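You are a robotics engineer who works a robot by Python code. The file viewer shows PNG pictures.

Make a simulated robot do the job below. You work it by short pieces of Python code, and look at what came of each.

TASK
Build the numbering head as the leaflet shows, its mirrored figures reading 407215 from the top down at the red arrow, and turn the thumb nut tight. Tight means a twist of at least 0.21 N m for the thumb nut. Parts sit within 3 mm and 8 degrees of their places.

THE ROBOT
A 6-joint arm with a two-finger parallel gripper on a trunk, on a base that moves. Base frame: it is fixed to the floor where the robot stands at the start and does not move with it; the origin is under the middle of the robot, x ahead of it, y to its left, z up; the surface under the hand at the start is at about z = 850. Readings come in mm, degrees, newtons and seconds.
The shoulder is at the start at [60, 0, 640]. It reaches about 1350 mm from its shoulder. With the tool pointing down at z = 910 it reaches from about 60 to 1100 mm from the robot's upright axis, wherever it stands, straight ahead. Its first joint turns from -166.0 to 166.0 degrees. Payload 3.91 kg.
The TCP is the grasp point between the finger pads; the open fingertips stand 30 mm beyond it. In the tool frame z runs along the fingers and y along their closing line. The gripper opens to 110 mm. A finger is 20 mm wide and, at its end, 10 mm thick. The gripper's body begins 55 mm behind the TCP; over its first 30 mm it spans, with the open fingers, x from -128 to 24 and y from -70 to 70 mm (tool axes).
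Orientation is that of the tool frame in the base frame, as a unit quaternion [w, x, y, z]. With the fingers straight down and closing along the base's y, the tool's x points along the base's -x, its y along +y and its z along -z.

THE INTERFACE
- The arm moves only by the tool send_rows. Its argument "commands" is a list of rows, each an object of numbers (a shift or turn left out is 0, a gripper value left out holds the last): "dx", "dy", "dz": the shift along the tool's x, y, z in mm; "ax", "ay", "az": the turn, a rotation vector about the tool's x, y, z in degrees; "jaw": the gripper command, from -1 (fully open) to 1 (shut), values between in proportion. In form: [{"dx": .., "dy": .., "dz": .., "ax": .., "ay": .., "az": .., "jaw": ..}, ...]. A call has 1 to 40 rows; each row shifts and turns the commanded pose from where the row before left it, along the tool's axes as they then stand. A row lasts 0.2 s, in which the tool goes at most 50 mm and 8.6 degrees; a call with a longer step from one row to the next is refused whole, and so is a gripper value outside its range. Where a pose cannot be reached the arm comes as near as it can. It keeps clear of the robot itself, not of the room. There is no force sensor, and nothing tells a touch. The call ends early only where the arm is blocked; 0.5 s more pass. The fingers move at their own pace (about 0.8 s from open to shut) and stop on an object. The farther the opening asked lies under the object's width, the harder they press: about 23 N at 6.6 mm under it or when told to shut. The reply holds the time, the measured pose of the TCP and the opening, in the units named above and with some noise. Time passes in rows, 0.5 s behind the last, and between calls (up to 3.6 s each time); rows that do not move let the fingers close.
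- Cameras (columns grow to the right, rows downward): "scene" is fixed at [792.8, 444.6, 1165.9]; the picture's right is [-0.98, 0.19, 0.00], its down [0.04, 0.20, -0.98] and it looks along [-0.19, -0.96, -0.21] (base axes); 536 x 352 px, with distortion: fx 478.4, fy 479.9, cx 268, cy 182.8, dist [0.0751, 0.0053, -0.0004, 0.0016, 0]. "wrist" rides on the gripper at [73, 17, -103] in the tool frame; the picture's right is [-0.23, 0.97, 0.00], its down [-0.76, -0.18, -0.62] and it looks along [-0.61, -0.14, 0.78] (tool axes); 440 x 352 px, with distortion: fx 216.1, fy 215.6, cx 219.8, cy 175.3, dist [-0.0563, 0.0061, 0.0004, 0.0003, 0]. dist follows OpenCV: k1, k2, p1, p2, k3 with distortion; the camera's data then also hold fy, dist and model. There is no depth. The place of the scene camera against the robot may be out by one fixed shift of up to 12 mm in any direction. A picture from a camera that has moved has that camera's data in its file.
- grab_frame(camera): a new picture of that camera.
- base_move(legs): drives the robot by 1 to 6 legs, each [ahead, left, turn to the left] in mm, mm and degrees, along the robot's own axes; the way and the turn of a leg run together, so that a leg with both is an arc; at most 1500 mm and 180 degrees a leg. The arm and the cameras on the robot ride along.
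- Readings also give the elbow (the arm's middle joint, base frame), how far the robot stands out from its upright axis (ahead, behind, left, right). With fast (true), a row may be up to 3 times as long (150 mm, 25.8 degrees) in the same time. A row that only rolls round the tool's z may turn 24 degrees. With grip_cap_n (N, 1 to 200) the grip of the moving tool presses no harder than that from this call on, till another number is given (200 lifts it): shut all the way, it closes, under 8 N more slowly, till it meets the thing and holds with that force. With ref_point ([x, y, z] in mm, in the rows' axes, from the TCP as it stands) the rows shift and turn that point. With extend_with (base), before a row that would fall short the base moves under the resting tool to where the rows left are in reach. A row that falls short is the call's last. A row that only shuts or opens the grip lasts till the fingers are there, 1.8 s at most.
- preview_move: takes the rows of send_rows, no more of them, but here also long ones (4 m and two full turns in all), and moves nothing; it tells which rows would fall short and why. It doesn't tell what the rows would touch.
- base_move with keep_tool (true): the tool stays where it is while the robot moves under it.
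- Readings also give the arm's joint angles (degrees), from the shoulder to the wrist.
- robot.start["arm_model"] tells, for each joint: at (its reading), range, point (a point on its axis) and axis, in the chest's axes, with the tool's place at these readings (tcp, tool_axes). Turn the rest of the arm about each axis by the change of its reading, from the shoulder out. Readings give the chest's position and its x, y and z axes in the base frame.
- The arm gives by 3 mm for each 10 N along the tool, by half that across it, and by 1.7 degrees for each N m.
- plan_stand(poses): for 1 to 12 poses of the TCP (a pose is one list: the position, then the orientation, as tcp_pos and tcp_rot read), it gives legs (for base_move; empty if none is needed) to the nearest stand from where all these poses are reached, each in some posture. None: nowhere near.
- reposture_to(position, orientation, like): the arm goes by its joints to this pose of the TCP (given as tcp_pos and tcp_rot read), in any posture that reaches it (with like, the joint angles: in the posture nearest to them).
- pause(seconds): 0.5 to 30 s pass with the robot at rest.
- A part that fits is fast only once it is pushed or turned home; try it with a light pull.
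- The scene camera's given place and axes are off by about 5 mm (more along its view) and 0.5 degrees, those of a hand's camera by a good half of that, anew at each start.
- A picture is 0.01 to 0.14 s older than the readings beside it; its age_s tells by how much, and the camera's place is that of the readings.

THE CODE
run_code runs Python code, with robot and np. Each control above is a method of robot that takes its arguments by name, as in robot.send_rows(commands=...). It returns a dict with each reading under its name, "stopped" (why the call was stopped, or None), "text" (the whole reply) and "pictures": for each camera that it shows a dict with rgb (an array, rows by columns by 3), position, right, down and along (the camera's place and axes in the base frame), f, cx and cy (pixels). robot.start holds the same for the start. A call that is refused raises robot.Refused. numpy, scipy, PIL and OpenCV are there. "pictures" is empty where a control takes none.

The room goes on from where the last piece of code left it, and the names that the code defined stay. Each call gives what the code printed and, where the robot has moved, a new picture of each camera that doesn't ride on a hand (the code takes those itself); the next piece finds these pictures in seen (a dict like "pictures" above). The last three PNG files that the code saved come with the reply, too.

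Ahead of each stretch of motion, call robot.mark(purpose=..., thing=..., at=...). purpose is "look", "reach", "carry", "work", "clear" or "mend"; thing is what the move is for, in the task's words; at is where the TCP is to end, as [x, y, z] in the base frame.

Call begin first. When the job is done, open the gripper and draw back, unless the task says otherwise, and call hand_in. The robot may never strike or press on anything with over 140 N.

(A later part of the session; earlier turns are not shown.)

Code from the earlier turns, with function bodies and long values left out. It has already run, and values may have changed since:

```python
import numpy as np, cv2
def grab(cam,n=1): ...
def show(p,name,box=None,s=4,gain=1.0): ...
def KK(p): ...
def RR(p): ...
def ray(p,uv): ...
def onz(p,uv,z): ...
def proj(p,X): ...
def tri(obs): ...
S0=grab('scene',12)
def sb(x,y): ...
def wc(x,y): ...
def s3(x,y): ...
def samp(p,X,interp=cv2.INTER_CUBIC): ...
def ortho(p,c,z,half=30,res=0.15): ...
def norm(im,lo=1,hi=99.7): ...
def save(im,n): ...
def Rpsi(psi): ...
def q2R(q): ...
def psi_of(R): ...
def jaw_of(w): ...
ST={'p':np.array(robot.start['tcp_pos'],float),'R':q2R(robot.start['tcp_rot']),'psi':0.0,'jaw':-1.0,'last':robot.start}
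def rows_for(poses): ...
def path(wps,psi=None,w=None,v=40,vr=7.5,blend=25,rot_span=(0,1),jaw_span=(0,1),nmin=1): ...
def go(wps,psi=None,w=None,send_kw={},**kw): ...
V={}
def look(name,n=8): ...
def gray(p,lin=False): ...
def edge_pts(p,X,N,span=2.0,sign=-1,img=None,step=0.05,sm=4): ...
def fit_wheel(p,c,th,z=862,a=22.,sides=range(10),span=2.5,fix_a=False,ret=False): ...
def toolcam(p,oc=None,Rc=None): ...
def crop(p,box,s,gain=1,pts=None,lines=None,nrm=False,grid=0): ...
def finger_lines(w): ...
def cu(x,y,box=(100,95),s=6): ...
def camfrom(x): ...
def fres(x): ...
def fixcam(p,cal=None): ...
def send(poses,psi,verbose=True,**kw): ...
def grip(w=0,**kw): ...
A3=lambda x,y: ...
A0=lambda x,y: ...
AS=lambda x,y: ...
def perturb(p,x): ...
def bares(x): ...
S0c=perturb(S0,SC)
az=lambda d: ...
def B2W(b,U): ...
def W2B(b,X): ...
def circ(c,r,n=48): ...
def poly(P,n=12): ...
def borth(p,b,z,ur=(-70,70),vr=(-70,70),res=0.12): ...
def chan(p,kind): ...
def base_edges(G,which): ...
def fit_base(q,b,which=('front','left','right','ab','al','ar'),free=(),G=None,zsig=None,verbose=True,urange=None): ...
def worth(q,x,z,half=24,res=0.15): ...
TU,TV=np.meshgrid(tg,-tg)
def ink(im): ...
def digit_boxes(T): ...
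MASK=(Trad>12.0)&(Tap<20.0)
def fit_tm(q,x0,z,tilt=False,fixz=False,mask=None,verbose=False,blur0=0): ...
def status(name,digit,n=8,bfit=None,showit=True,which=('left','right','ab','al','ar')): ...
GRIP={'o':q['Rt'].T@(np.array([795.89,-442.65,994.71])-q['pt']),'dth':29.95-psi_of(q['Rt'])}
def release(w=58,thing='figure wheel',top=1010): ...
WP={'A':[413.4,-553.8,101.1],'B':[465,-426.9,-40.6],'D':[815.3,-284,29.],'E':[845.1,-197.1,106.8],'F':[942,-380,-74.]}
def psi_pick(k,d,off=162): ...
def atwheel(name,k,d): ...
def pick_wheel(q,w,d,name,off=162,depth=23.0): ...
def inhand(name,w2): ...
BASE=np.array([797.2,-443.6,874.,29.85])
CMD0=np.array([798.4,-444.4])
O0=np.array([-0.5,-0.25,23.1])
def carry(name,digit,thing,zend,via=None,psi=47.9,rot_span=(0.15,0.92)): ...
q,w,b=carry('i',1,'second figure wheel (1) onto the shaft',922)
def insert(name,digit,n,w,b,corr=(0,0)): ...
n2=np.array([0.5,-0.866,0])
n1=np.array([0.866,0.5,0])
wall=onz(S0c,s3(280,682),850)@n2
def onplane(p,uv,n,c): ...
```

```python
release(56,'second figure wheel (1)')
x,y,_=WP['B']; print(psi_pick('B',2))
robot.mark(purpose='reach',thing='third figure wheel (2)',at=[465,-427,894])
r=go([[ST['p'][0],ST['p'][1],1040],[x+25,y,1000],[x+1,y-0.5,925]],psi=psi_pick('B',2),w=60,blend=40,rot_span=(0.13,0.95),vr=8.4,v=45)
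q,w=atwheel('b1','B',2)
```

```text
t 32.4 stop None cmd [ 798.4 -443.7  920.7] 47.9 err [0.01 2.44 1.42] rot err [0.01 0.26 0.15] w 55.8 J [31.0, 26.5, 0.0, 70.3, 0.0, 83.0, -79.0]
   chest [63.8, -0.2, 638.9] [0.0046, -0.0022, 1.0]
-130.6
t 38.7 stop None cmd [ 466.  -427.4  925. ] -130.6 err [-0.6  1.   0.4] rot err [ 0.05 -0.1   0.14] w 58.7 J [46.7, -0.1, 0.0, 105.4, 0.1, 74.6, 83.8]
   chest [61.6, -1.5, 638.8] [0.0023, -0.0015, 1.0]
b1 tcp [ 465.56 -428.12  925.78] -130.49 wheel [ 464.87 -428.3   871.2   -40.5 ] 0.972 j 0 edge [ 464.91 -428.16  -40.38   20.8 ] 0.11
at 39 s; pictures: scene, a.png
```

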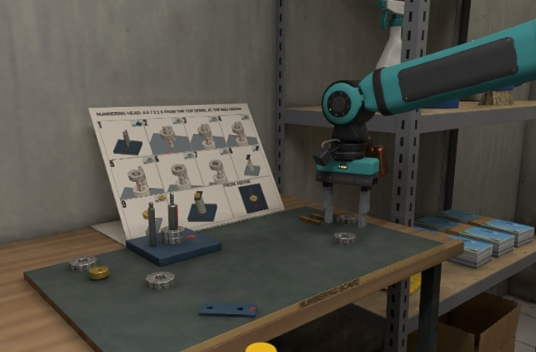

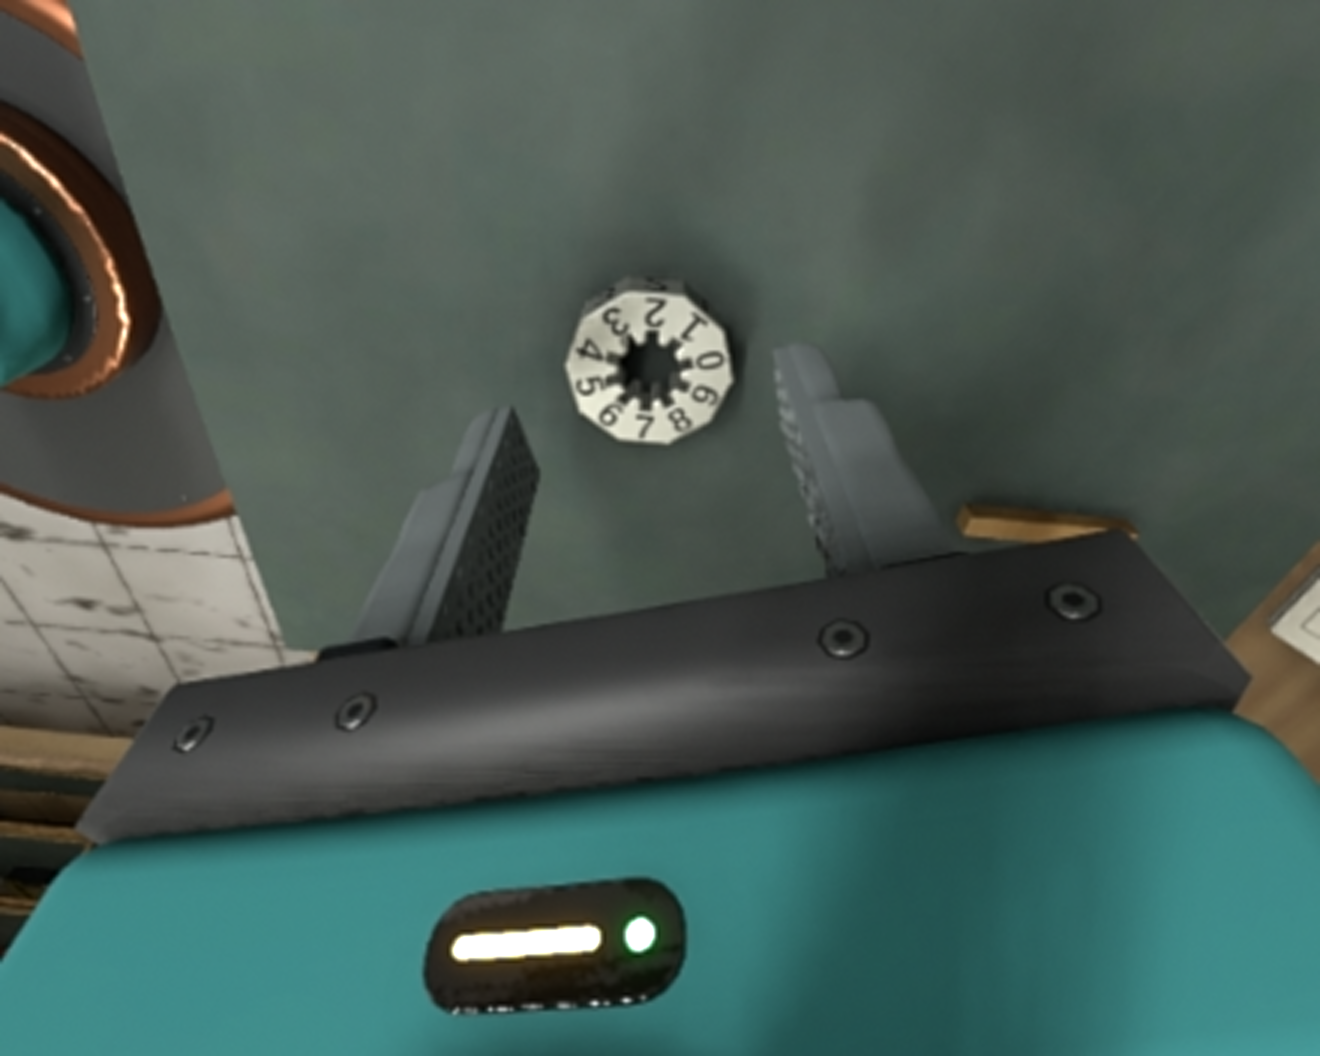

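```python
pick_wheel(q,w,2,'b2')
```

```text
t 39.9 stop None cmd [ 465.3 -427.6  893.4] -130.6 err [-0.91 -0.91  2.87] rot err [0.1  0.05 0.16] w 54.3 J [46.7, 0.6, 0.0, 107.9, 0.1, 71.5, 83.7]
   chest [61.6, -1.5, 638.8] [0.0024, -0.0016, 1.0]
before closing: in tool [-0.59 -0.78 23.95] 0.978 turn -0.08
t 40.9 stop None cmd [ 465.3 -427.6  893.4] -130.6 err [-0.81 -0.41  2.67] rot err [0.1  0.05 0.16] w 41.8 J [46.6, 0.6, 0.0, 108.0, 0.1, 71.5, 83.8]
   chest [61.6, -1.5, 638.8] [0.0023, -0.0015, 1.0]
held [-0.44 -0.28 23.45] 89.91 [ 0.37 -0.02] 0.979
at 41 s; pictures: scene, a.png
```

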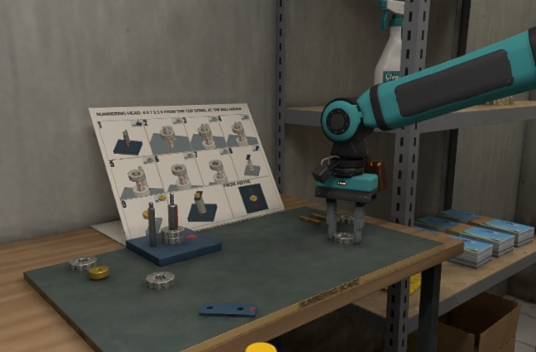

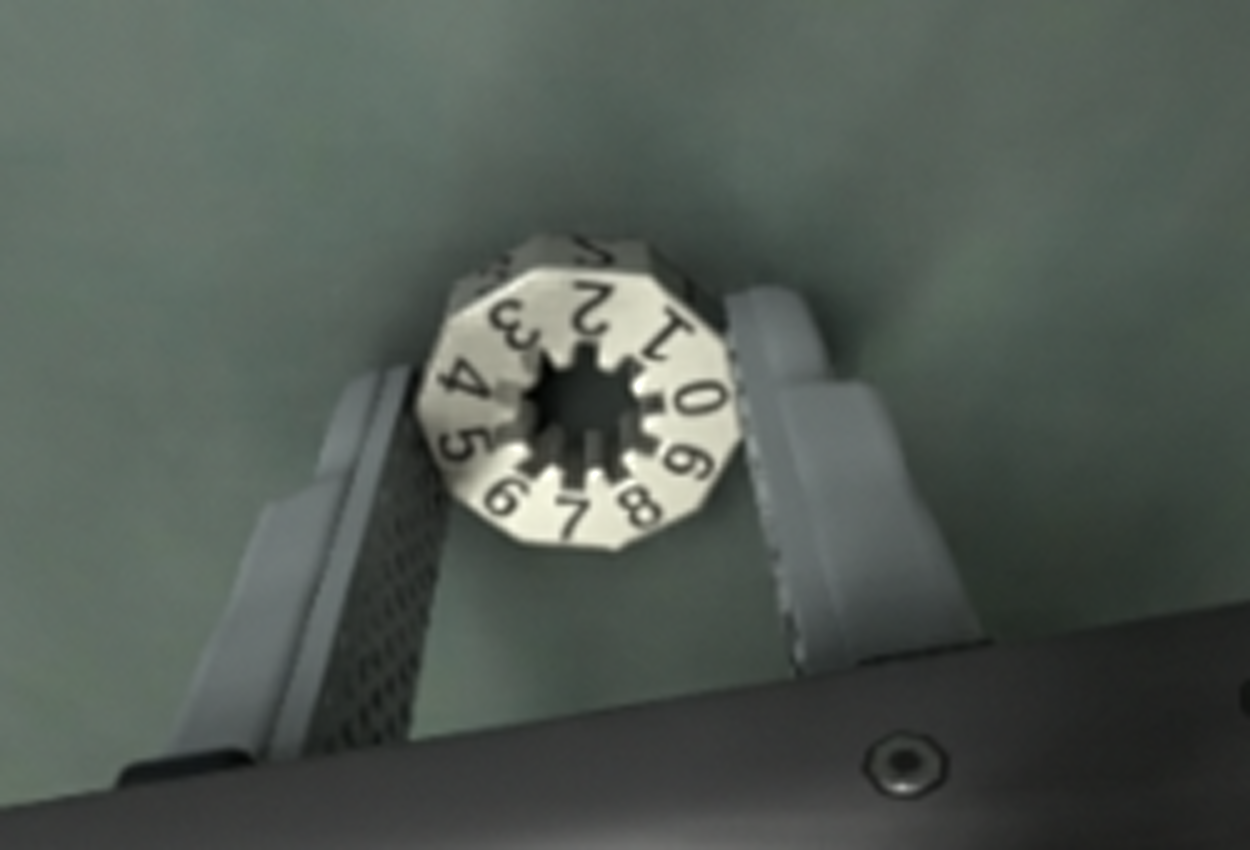

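```python
CMD0=np.array([798.4,-444.0])
_path=path
def path(wps,psi=None,w=None,v=42,vr=8.3,**kw): return _path(wps,psi,w,v=v,vr=vr,**kw)
out=carry('j',2,'third figure wheel (2) onto the shaft',934,rot_span=(0.05,0.97))
q,w,b=out
```

```text
t 46.6 stop None cmd [ 798.4 -443.9 1016. ] 47.9 err [-1.62  1.14  1.1 ] rot err [-0.31 -0.14  0.  ] w 41.8 J [31.0, 26.9, 0.0, 59.6, -0.1, 93.0, -78.9]
   chest [62.6, -0.8, 640.0] [0.0047, -0.0022, 1.0]
base [ 797.53 -444.59  873.72   29.84] {} {'left': (np.float64(0.05), np.float64(0.17)), 'right': (np.float64(-0.08), np.float64(0.11)), 'ab': (np.float64(0.01), np.float64(0.11)), 'al': (np.float64(-0.18), np.float64(0.16)), 'ar': (np.float64(0.13), np.float64(0.07))}
j1 tcp [ 796.67 -444.52 1016.01] wheel [ 797.24 -444.5   992.54  137.82] 0.961 in tool [-0.43 -0.28 23.47] 
   wheel-base world [-0.29  0.1 ] uvz [ -0.2    0.23 118.82] dth -0.01
t 48.1 stop None cmd [ 798.4 -443.9  980.7] 47.9 err [-1.52  1.44  0.52] rot err [-0.31 -0.14  0.  ] w 41.8 J [31.0, 26.4, 0.0, 64.0, -0.1, 89.1, -78.9]
   chest [62.6, -0.8, 640.0] [0.0047, -0.0022, 1.0]
base [ 797.36 -444.46  874.41   29.65] {} {'left': (np.float64(0.1), np.float64(0.2)), 'right': (np.float64(-0.05), np.float64(0.14)), 'ab': (np.float64(-0.03), np.float64(0.12)), 'al': (np.float64(-0.25), np.float64(0.12)), 'ar': (np.float64(0.08), np.float64(0.05))}
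j2 tcp [ 796.86 -444.27  981.3 ] wheel [ 797.42 -444.22  957.73  137.79] 0.961 in tool [-0.49 -0.3  23.57] 
   wheel-base world [0.06 0.24] uvz [ 0.17  0.18 83.32] dth 0.14
at 48 s; pictures: scene, a.png
```

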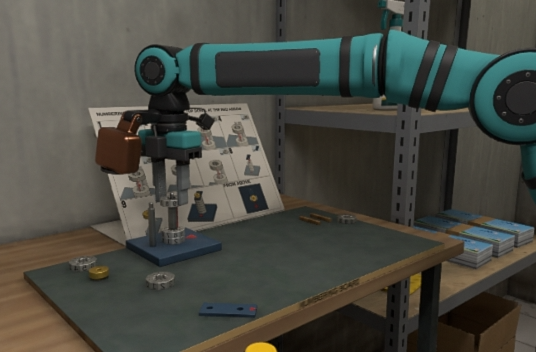

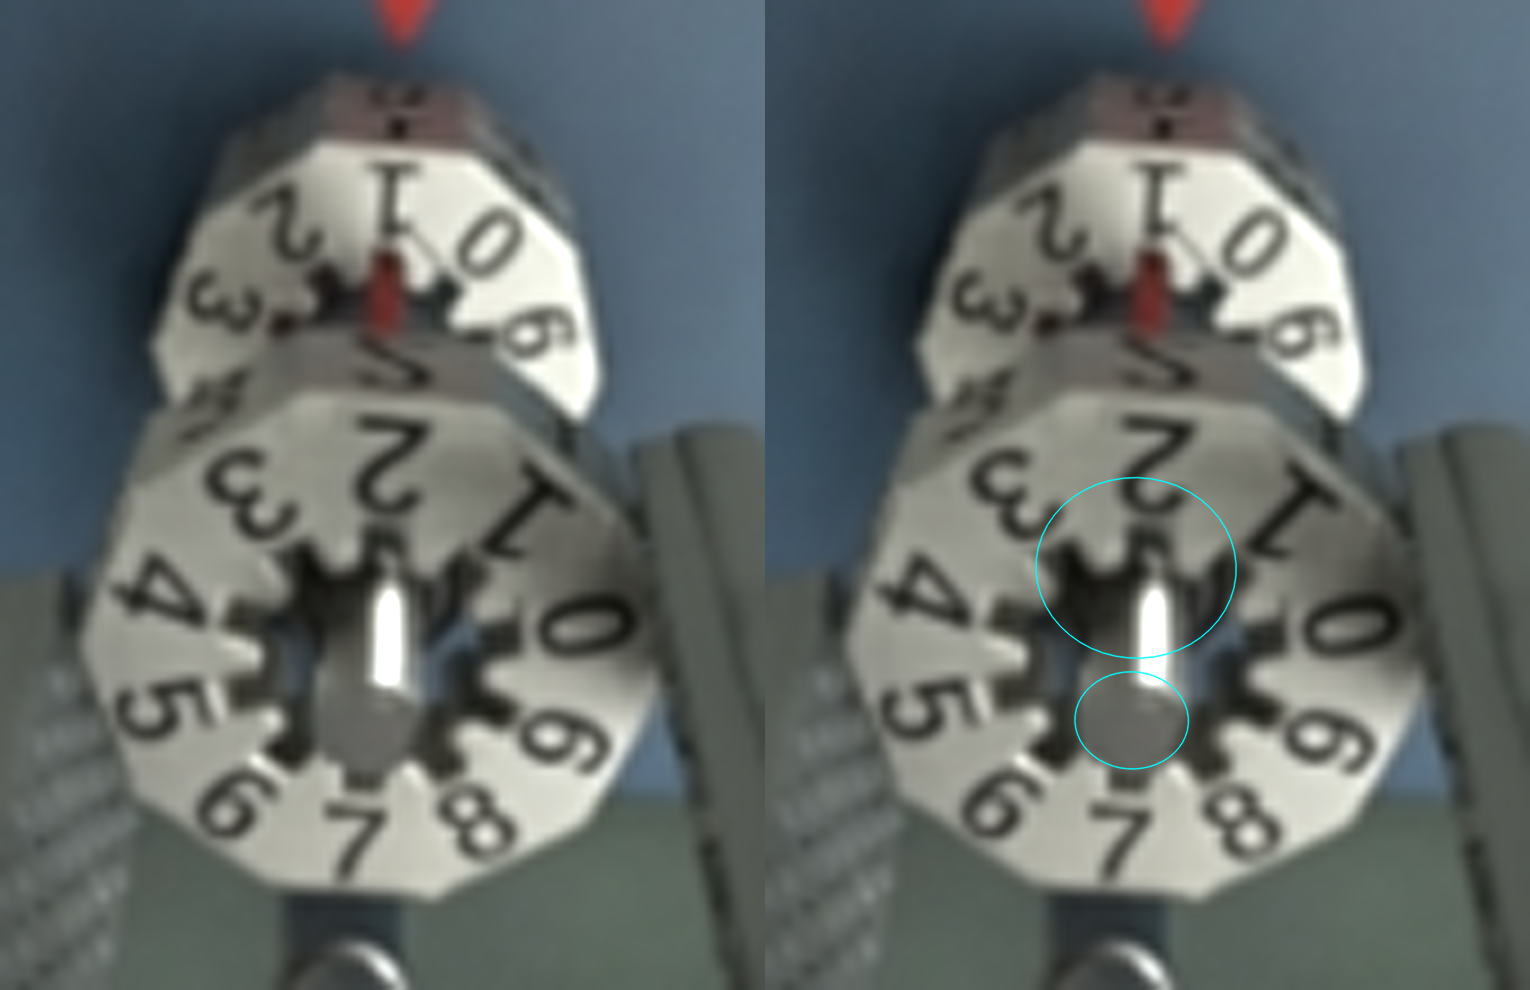

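```python
insert('j',2,3,w,b)
```

```text
t 49.4 stop None cmd [ 798.4 -443.9  969.9] 47.9 err [-0.02  1.24  0.74] rot err [-0.31 -0.14  0.  ] w 41.8 J [30.9, 26.4, 0.0, 65.2, -0.2, 87.9, -78.8]
   chest [62.5, -0.8, 640.0] [0.0045, -0.0022, 1.0]
base [ 796.85 -443.92  874.02   29.72] {} {'left': (np.float64(0.07), np.float64(0.3)), 'right': (np.float64(-0.08), np.float64(0.18)), 'ab': (np.float64(-0.07), np.float64(0.14)), 'al': (np.float64(-0.27), np.float64(0.1)), 'ar': (np.float64(0.07), np.float64(0.05))}
j3 tcp [ 796.58 -443.75  970.16] wheel [ 797.11 -443.69  946.71  137.82] 0.925 in tool [-0.43 -0.27 23.45] 
   wheel-base world [0.26 0.22] uvz [3.400e-01 6.000e-02 7.269e+01] dth 0.1
t 51.3 stop None cmd [ 798.4 -443.9  933.5] 47.9 err [-1.72  1.74  1.83] rot err [-0.21 -0.09  0.  ] w 41.8 J [31.0, 26.4, 0.0, 69.0, -0.1, 84.3, -78.9]
   chest [62.5, -0.8, 640.0] [0.0045, -0.0021, 1.0]
base [ 796.98 -444.85  873.77   29.52] {} {'left': (np.float64(0.04), np.float64(0.34)), 'right': (np.float64(-0.14), np.float64(0.26)), 'ab': (np.float64(-0.05), np.float64(0.11)), 'al': (np.float64(-0.33), np.float64(0.09)), 'ar': (np.float64(0.07), np.float64(0.06))}
j4 tcp [ 796.55 -444.8   933.95] wheel [ 797.05 -444.67  910.42  138.05] 0.956 in tool [-0.49 -0.23 23.52] 
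   wheel-base world [0.06 0.18] uvz [ 0.15  0.13 36.66] dth 0.53
at 51 s; pictures: scene, a.png
```

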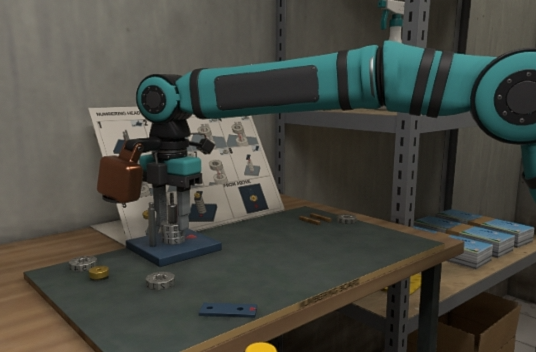

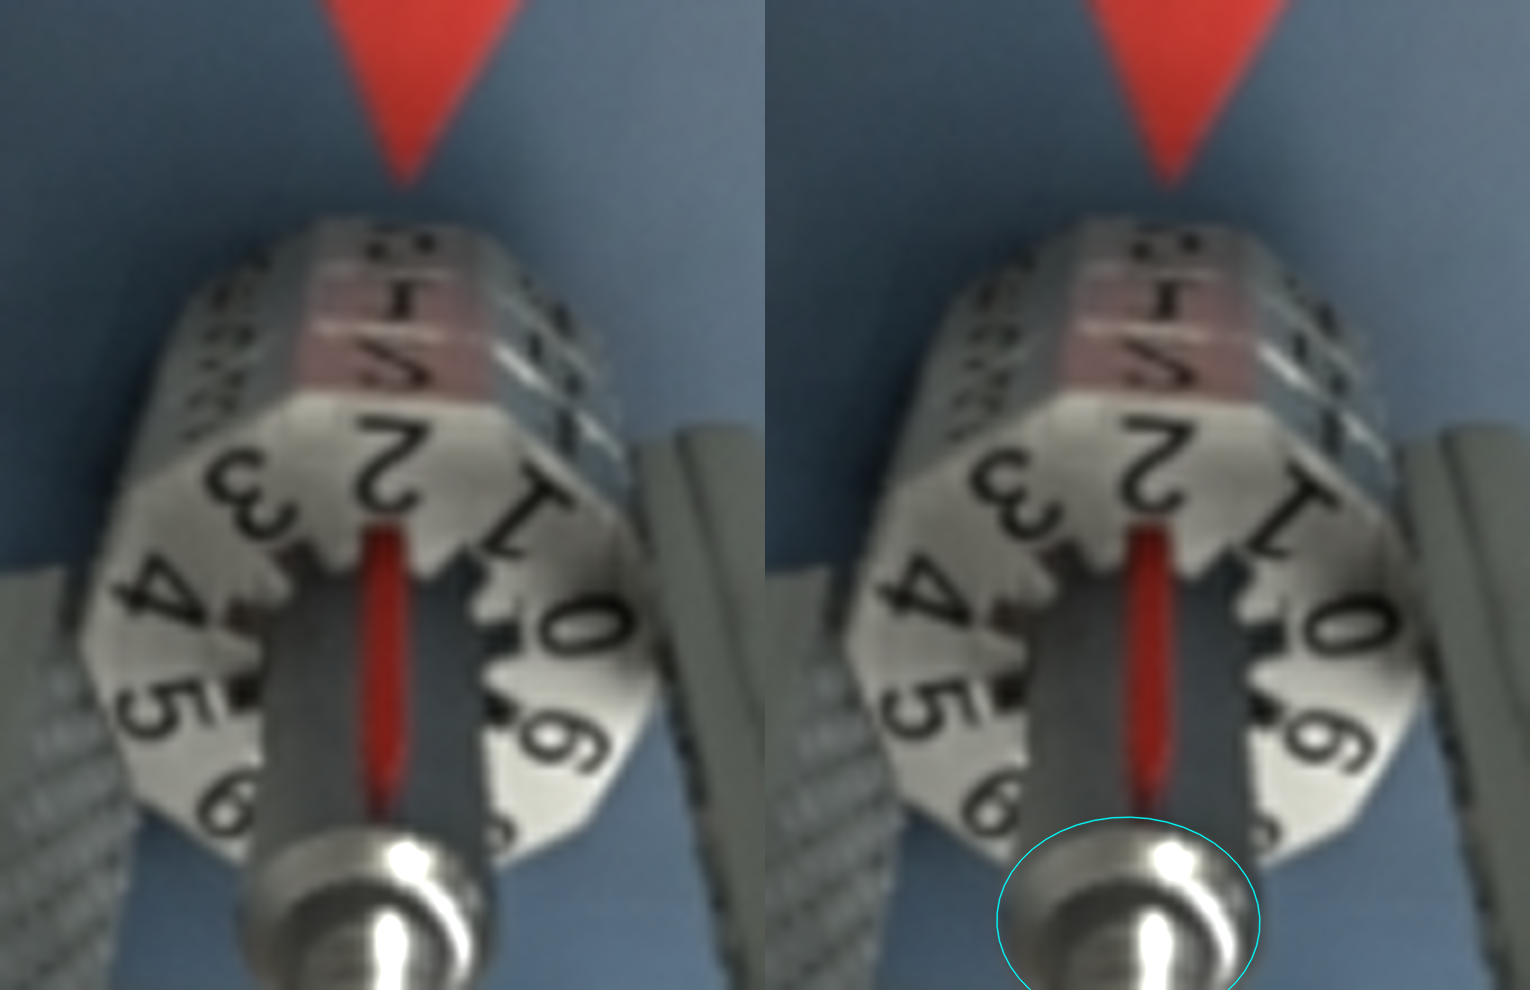

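```python
for k in('h1','i1','j1'):
    q=fixcam(V[k]); c=onz(q,s3(588,571),871); x,e=fit_wheel(q,c[:2],-74,z=871,a=20.8,sides=[0,1,2,3,4,5,6,7,8,9],span=3); print(k,x.round(1),round(e,2),onz(q,s3(702,580),872).round(1))
q=fixcam(V['h1'])
im=np.ascontiguousarray(norm(ortho(q,(925,-358),871,60,0.12)).astype(np.uint8)); save(im,'a.png')
```

```text
h1 [ 944.1 -384.   -73.2   21.3] 0.43 [ 912.2 -331.1  872. ]
i1 [ 942.1 -383.7  -72.6   21.1] 0.44 [ 911. -332.  872.]
j1 [ 944.1 -385.7  -74.6   21. ] 0.41 [ 912.5 -334.6  872. ]
at 51 s; pictures: a.png
```

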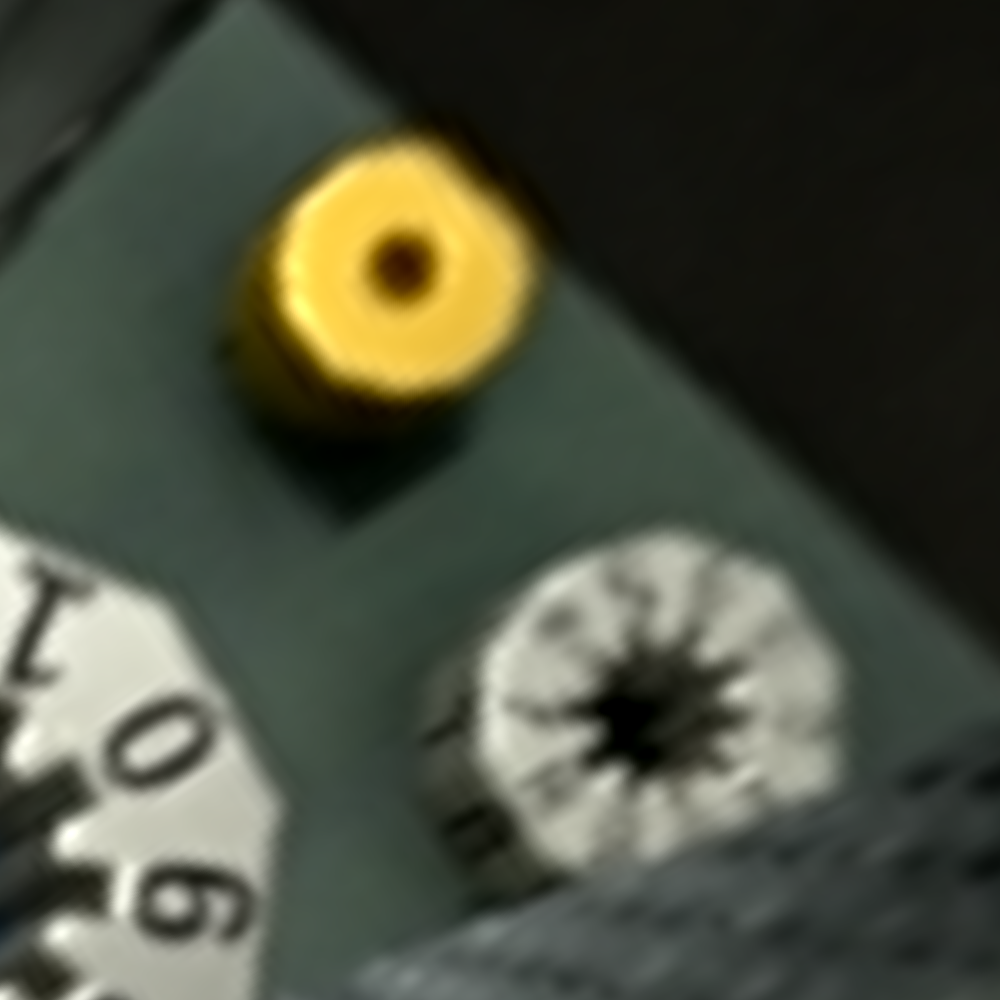

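```python
release(56,'third figure wheel (2)')
WP['F']=[943.5,-384,-73.3]
x,y,_=WP['F']; print(psi_pick('F',7))
robot.mark(purpose='reach',thing='fourth figure wheel (7)',at=[943.5,-384,894])
r=go([[ST['p'][0],ST['p'][1],1035],[x-8,y-3,1010],[x+2,y-1,925]],psi=psi_pick('F',7),w=56,blend=35,rot_span=(0.25,0.95))
q,w=atwheel('f1','F',7)
```

```text
t 51.8 stop None cmd [ 798.4 -443.9  933.5] 47.9 err [-0.82  0.74  1.33] rot err [-0.05  0.1  -0.1 ] w 55.8 J [31.0, 26.5, 0.0, 68.8, 0.0, 84.5, -78.9]
   chest [62.5, -0.8, 640.0] [0.0046, -0.0022, 1.0]
16.69999999999999
t 54.4 stop None cmd [ 945.5 -385.   925. ] 16.7 err [-0.9  2.1  2.8] rot err [ 0.11  0.02 -0.02] w 55.8 J [23.5, 39.6, 0.0, 47.8, 0.1, 92.3, -40.3]
   chest [64.2, -1.5, 639.1] [0.0056, -0.002, 1.0]
f1 tcp [ 942.41 -384.91  925.8 ] 16.54 wheel [ 944.81 -383.57  870.45  -75.01] 0.962 j 0 edge [ 944.34 -383.57  -74.78   20.81] 0.11
at 54 s; pictures: scene, a.png
```

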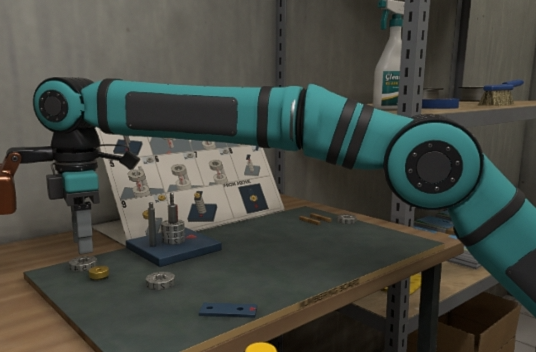

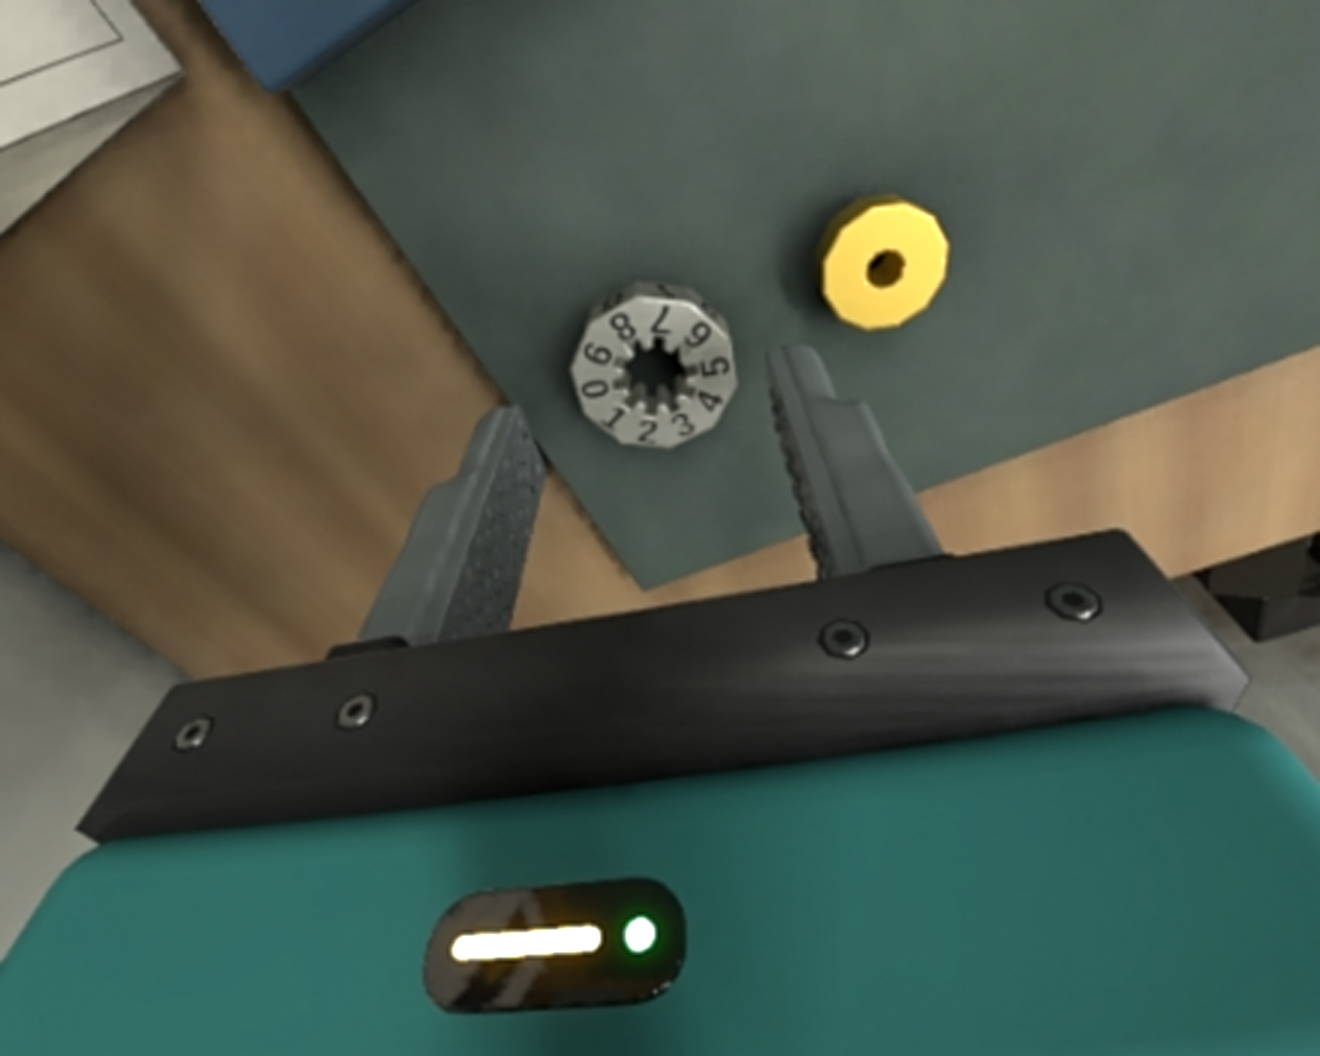

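```python
pick_wheel(q,w,7,'f2',depth=22.6)
```

```text
t 56.1 stop None cmd [ 947.9 -383.7  892.2] 15.1 err [-2.1   0.26  0.35] rot err [0.11 0.02 0.03] w 54.5 J [23.4, 39.2, 0.0, 52.0, 0.1, 88.6, -38.5]
   chest [64.2, -1.5, 639.1] [0.0056, -0.002, 1.0]
before closing: in tool [-1.03 -0.97 21.46] 0.976 turn 0.09
t 57.2 stop None cmd [ 947.9 -383.7  892.2] 15.1 err [-3.    2.16  0.75] rot err [ 0.14 -0.21  0.03] w 41.7 J [23.4, 39.2, 0.0, 52.1, 0.2, 88.3, -38.5]
   chest [64.1, -1.5, 639.1] [0.0054, -0.002, 1.0]
held [-0.61 -0.17 21.48] -90.13 [-0.86  0.12] 0.979
at 57 s; pictures: scene, a.png
```

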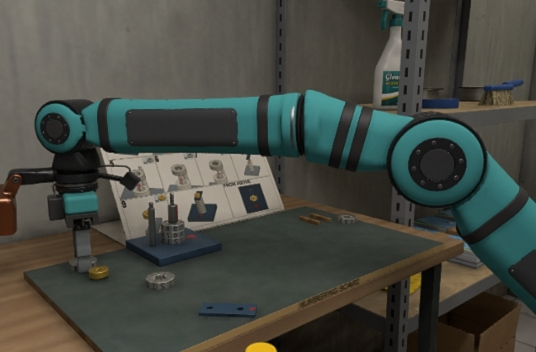

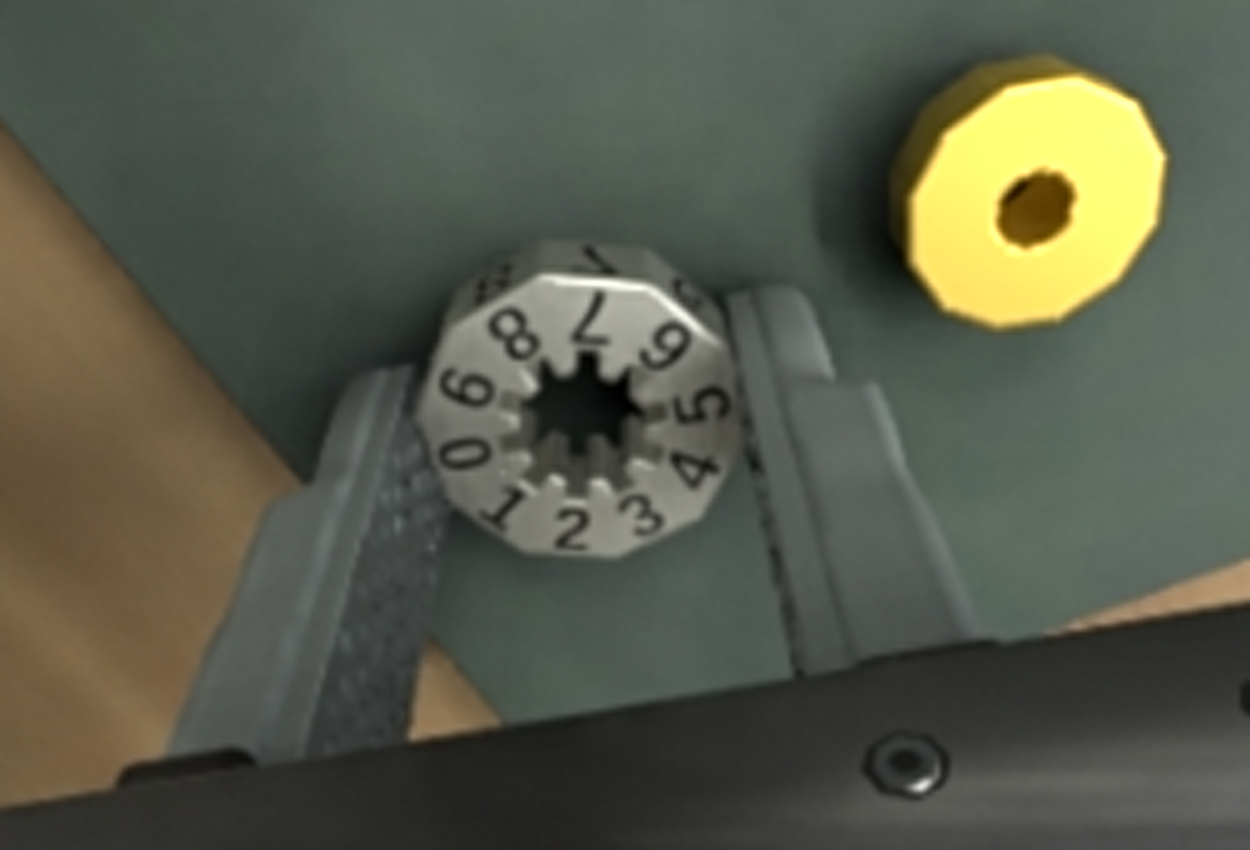

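```python
out=carry('k',7,'fourth figure wheel (7) onto the shaft',944)
q,w,b=out
```

```text
t 59.4 stop None cmd [ 798.4 -444.1 1016. ] 47.9 err [-0.29  2.73  1.  ] rot err [0.1  0.05 0.26] w 41.7 J [31.0, 27.0, 0.0, 59.4, 0.2, 93.4, -79.2]
   chest [63.7, -1.6, 639.0] [0.0047, -0.0022, 1.0]
base [ 797.15 -442.99  874.44   29.69] {} {'left': (np.float64(0.11), np.float64(0.19)), 'right': (np.float64(-0.04), np.float64(0.13)), 'ab': (np.float64(-0.04), np.float64(0.1)), 'al': (np.float64(-0.23), np.float64(0.09)), 'ar': (np.float64(0.08), np.float64(0.08))}
k1 tcp [ 797.52 -441.98 1016.79] wheel [ 798.14 -441.51  995.1   -41.72] 0.976 in tool [-0.72 -0.2  21.69] 
   wheel-base world [0.99 1.48] uvz [  1.59   0.79 120.66] dth 0.59
t 61.0 stop None cmd [ 797.8 -445.   978.8] 47.9 err [-2.3   2.62  1.76] rot err [0.21 0.09 0.26] w 41.7 J [31.1, 26.5, 0.0, 64.2, 0.2, 89.2, -79.3]
   chest [63.7, -1.6, 639.0] [0.0047, -0.0022, 1.0]
base [ 797.23 -443.17  873.61   29.82] {} {'left': (np.float64(0.09), np.float64(0.19)), 'right': (np.float64(-0.07), np.float64(0.09)), 'ab': (np.float64(-0.06), np.float64(0.14)), 'al': (np.float64(-0.3), np.float64(0.12)), 'ar': (np.float64(0.08), np.float64(0.06))}
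k2 tcp [ 795.4  -443.54  978.49] wheel [ 796.03 -443.06  956.75  -41.63] 0.976 in tool [-0.75 -0.2  21.74] 
   wheel-base world [-1.2   0.11] uvz [-0.99  0.69 83.14] dth 0.55
at 61 s; pictures: scene, a.png
```

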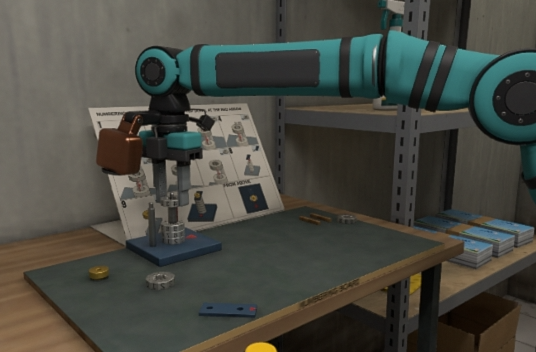

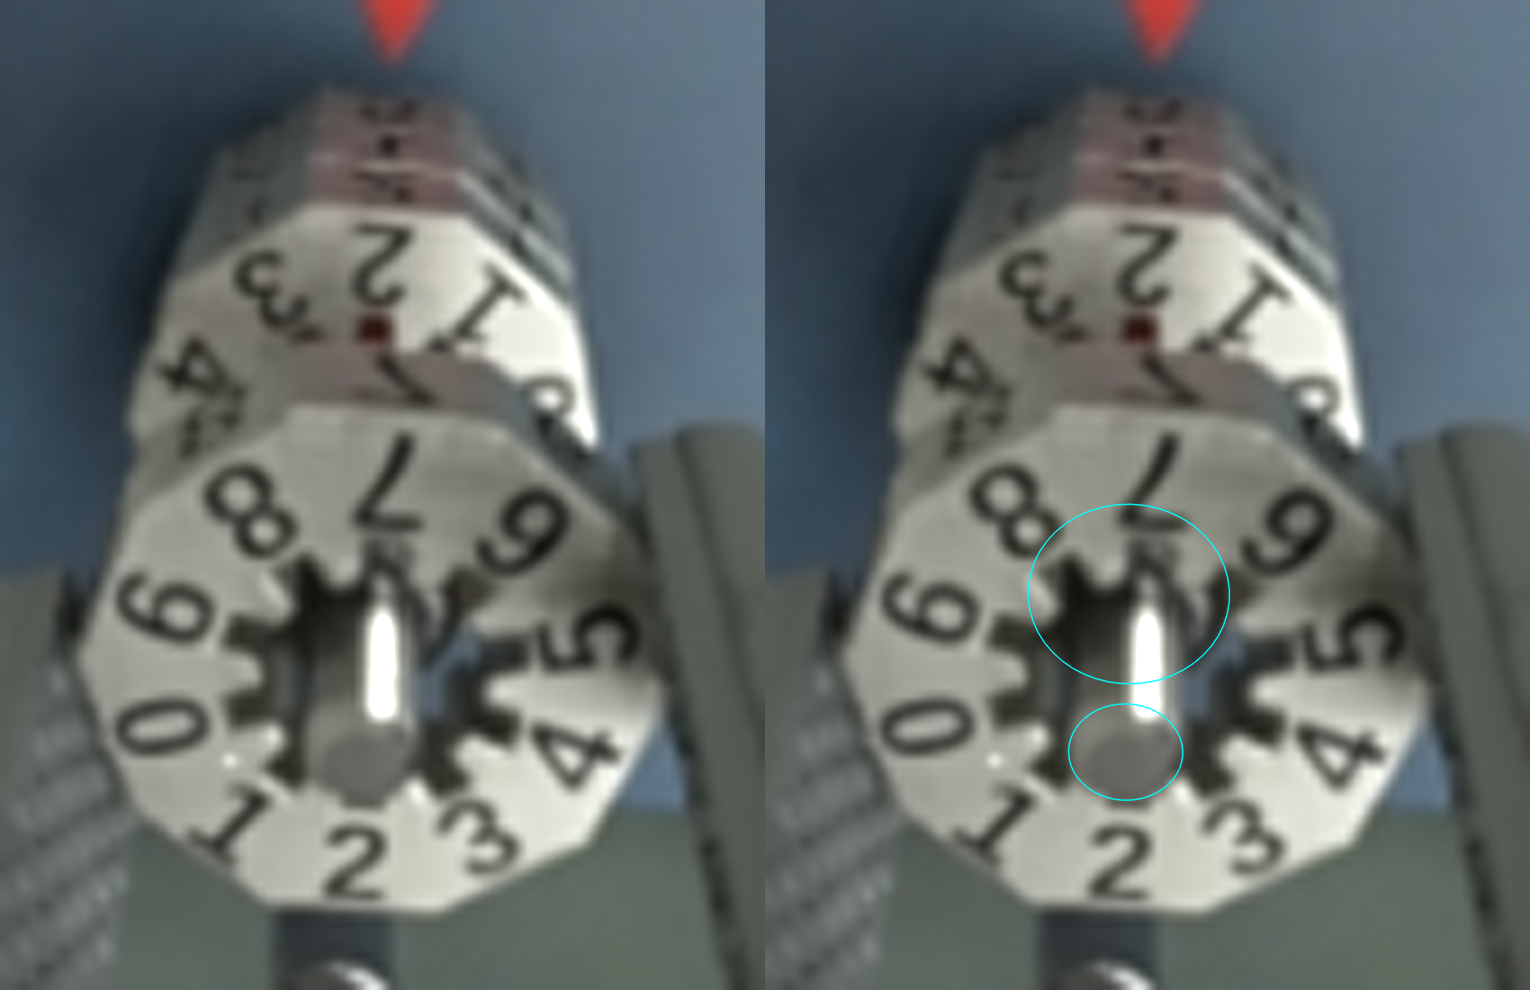

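```python
insert('k',7,4,w,b,corr=(0.85,0.1))
```

```text
t 62.7 stop None cmd [ 798.6 -444.9  968.2] 47.9 err [-1.65  2.32  1.2 ] rot err [0.1  0.05 0.26] w 41.7 J [31.1, 26.5, 0.0, 65.3, 0.2, 88.0, -79.3]
   chest [63.7, -1.6, 639.0] [0.0047, -0.0021, 1.0]
base [ 796.96 -442.74  873.65   29.65] {} {'left': (np.float64(0.07), np.float64(0.3)), 'right': (np.float64(-0.11), np.float64(0.19)), 'ab': (np.float64(-0.06), np.float64(0.1)), 'al': (np.float64(-0.3), np.float64(0.1)), 'ar': (np.float64(0.06), np.float64(0.06))}
k3 tcp [ 795.76 -443.26  968.08] wheel [ 796.41 -442.77  946.4   -41.69] 0.934 in tool [-0.71 -0.19 21.69] 
   wheel-base world [-0.54 -0.03] uvz [-0.49  0.24 72.75] dth 0.66
t 63.9 stop None cmd [ 798.6 -444.9  943.8] 47.9 err [-2.05  1.52  1.95] rot err [0.1  0.05 0.26] w 41.7 J [31.1, 26.3, 0.0, 68.0, 0.2, 85.4, -79.3]
   chest [63.7, -1.7, 639.0] [0.0047, -0.0023, 1.0]
base [ 796.55 -444.57  873.89   29.65] {} {'left': (np.float64(0.11), np.float64(0.2)), 'right': (np.float64(-0.09), np.float64(0.19)), 'ab': (np.float64(-0.05), np.float64(0.11)), 'al': (np.float64(-0.36), np.float64(0.12)), 'ar': (np.float64(0.1), np.float64(0.06))}
k4 tcp [ 795.26 -444.77  944.53] wheel [ 795.94 -444.24  922.7   -41.52] 0.98 in tool [-0.81 -0.17 21.84] 
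   wheel-base world [-0.61  0.33] uvz [-0.37  0.59 48.81] dth 0.83
at 64 s; pictures: scene, a.png
```

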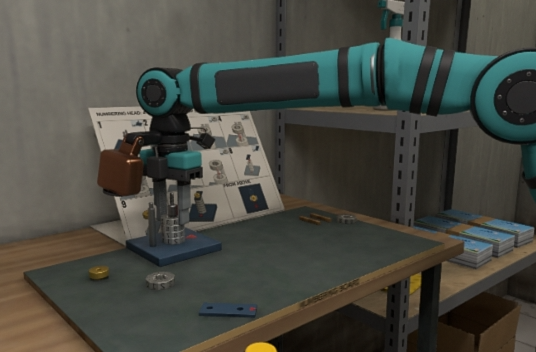

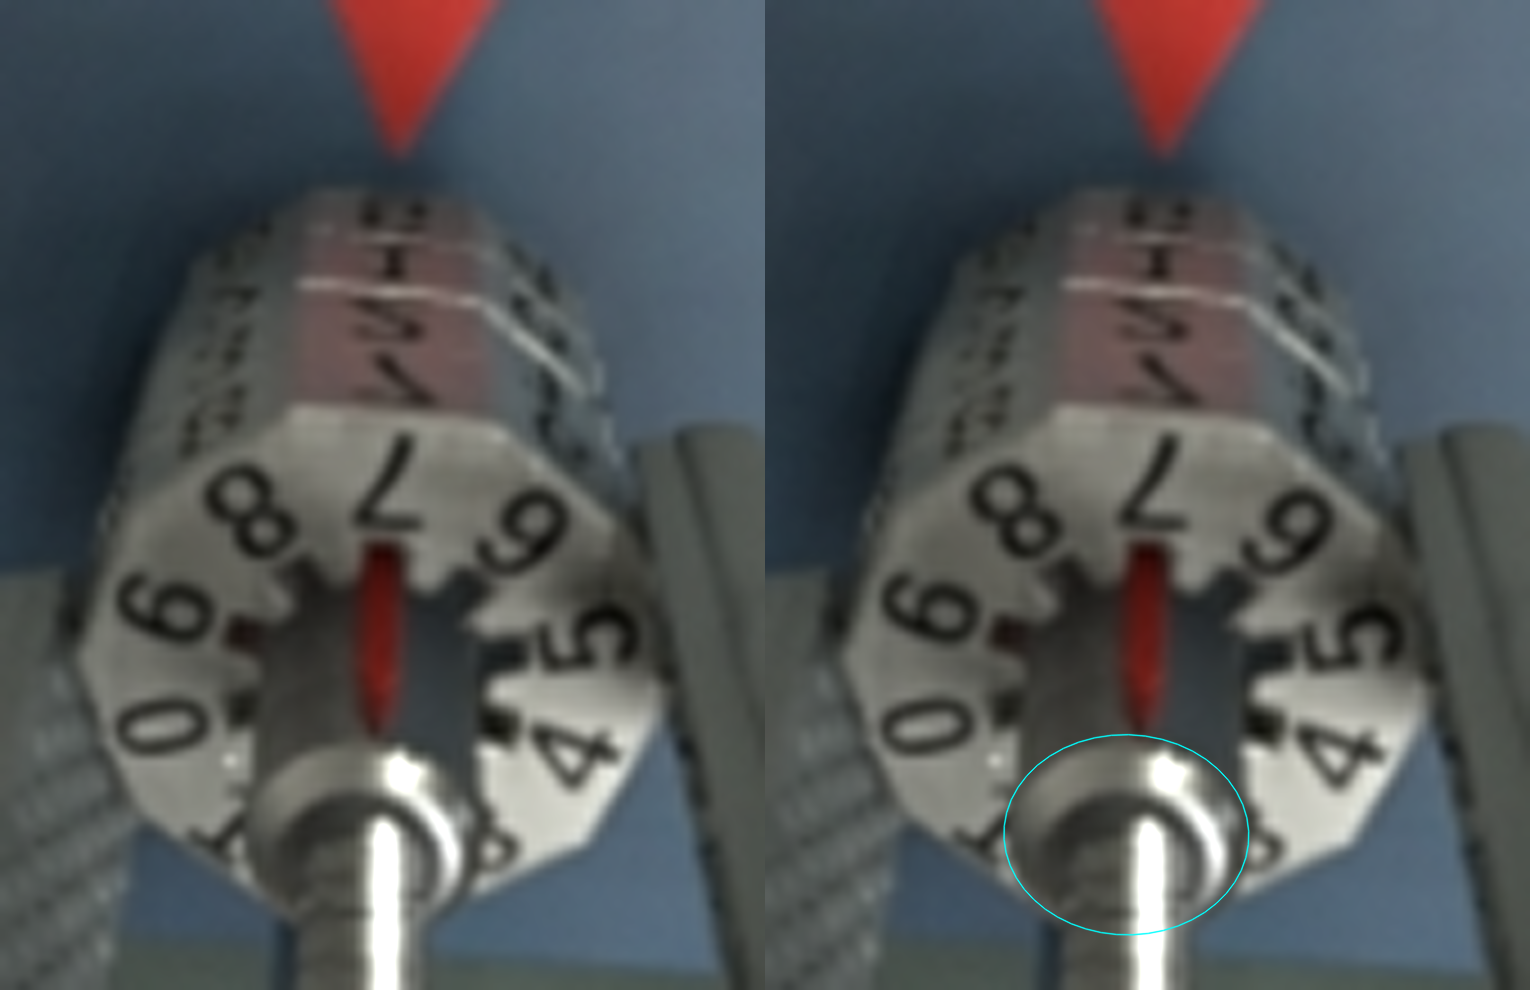

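```python
release(56,'fourth figure wheel (7)')
robot.mark(purpose='reach',thing='fifth figure wheel (0)',at=[413.5,-554,894])
r=go([[ST['p'][0],ST['p'][1],1040],[470,-521,975]],psi=psi_pick('A',0),w=60,blend=35,rot_span=(0.17,0.97))
p=look('a0',6); show(p,'a.png',None,3,1.5)
```

```text
t 64.5 stop None cmd [ 798.6 -444.9  943.8] 47.9 err [-2.25  3.42  1.45] rot err [0.21 0.09 0.26] w 55.8 J [31.0, 26.4, 0.0, 67.9, 0.1, 85.5, -79.2]
   chest [63.6, -1.6, 639.0] [0.0046, -0.0022, 1.0]
t 69.0 stop None cmd [ 470. -521.  975.] -60.9 err [-2.5  1.   2.1] rot err [ 0.27  0.24 -0.44] w 59.9 J [51.9, 6.2, 0.0, 92.9, 0.0, 81.1, 9.2]
   chest [60.9, -1.8, 640.1] [0.0026, -0.0021, 1.0]
at 69 s; pictures: scene, a.png
```

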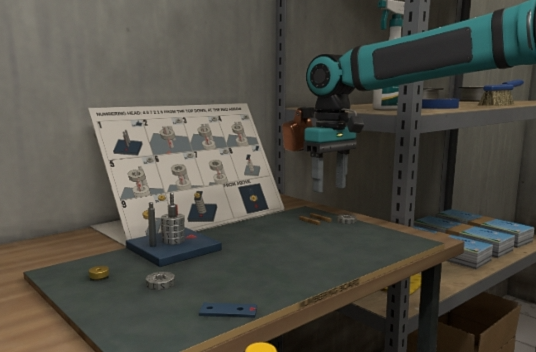

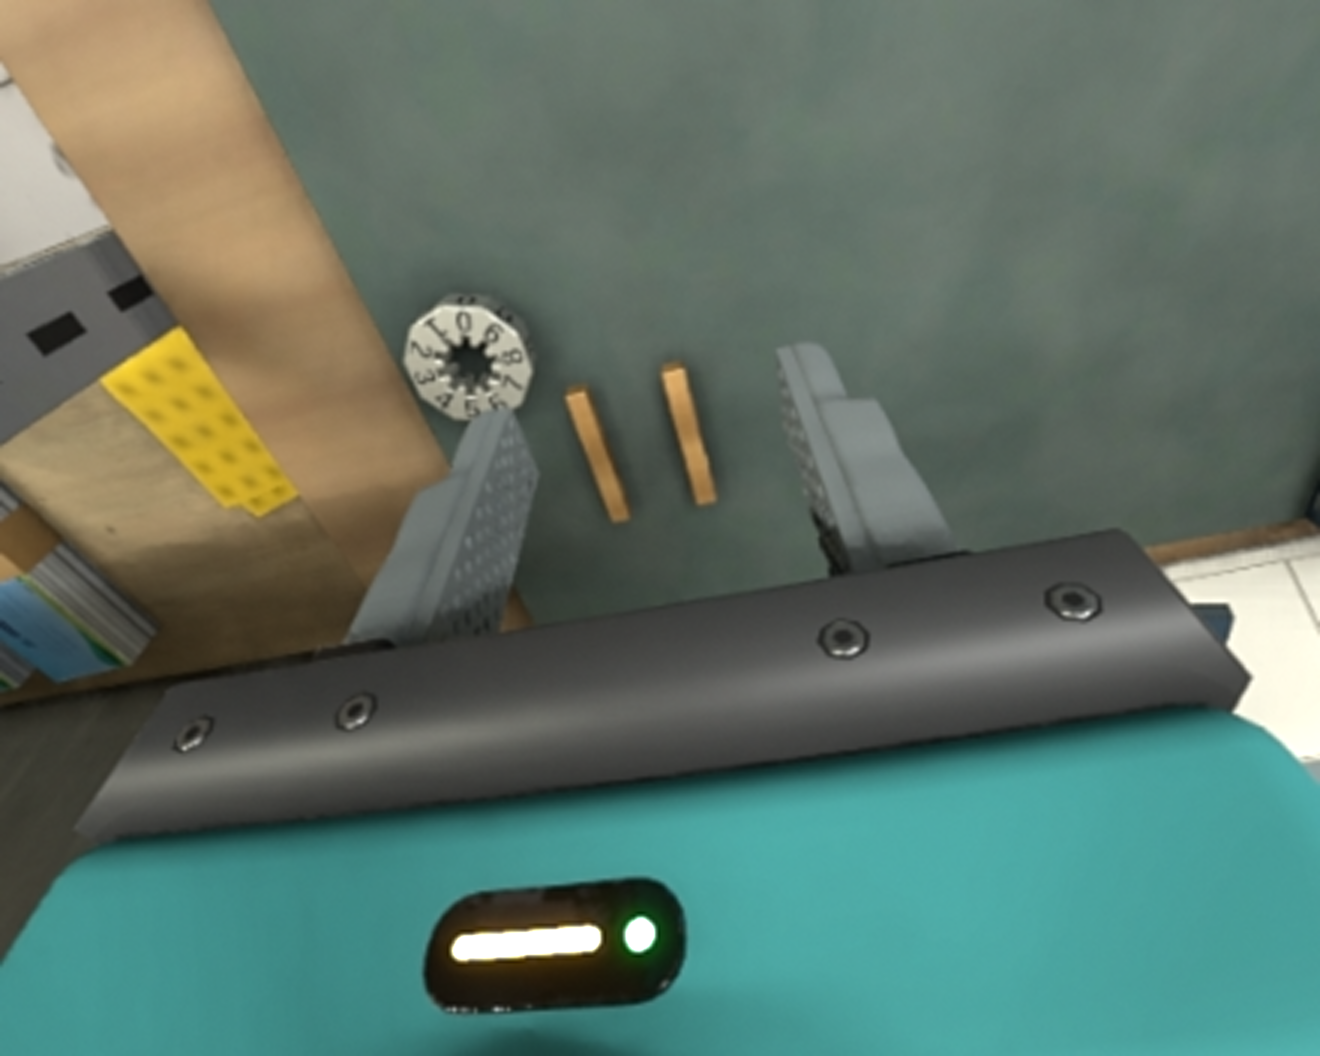

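```python
q=fixcam(V['a0'])
def vline(o1,o2):
    (p1,u1),(p2,u2)=o1,o2; d1=ray(p1,u1)[0][:2]; d2=ray(p2,u2)[0][:2]
    t=np.linalg.solve(np.c_[d1,-d2],p2['position'][:2]-p1['position'][:2]); X=np.r_[p1['position'][:2]+t[0]*d1,0]; return X.round(0),round(X@n1),round(X@n2)
print(vline((q,s3(0,445)),(S0c,s3(1190,400))),vline((q,s3(0,275)),(S0c,s3(1222,400))))
for uv in[(0,62),(110,228),(300,497)]:
    X=onz(q,s3(*uv),850); print(X@n1,X@n2)
x,e=fit_wheel(q,WP['A'][:2],WP['A'][2],z=871,a=20.8,span=4); print(x,e,np.r_[x[:2],0]@n1)
```

```text
(array([ 292., -587.,    0.]), -40, 654) (array([ 288., -545.,    0.]), -24, 616)
-28.176202526732823 564.9681601118356
-28.99760294649971 615.3306850600459
-28.371545660219113 732.5089789204642
[ 411.51051573 -556.20419747  101.35929567   21.04478369] 0.1494732068063315 78.26600788223647
at 69 s; pictures: none, as the robot has not moved
```

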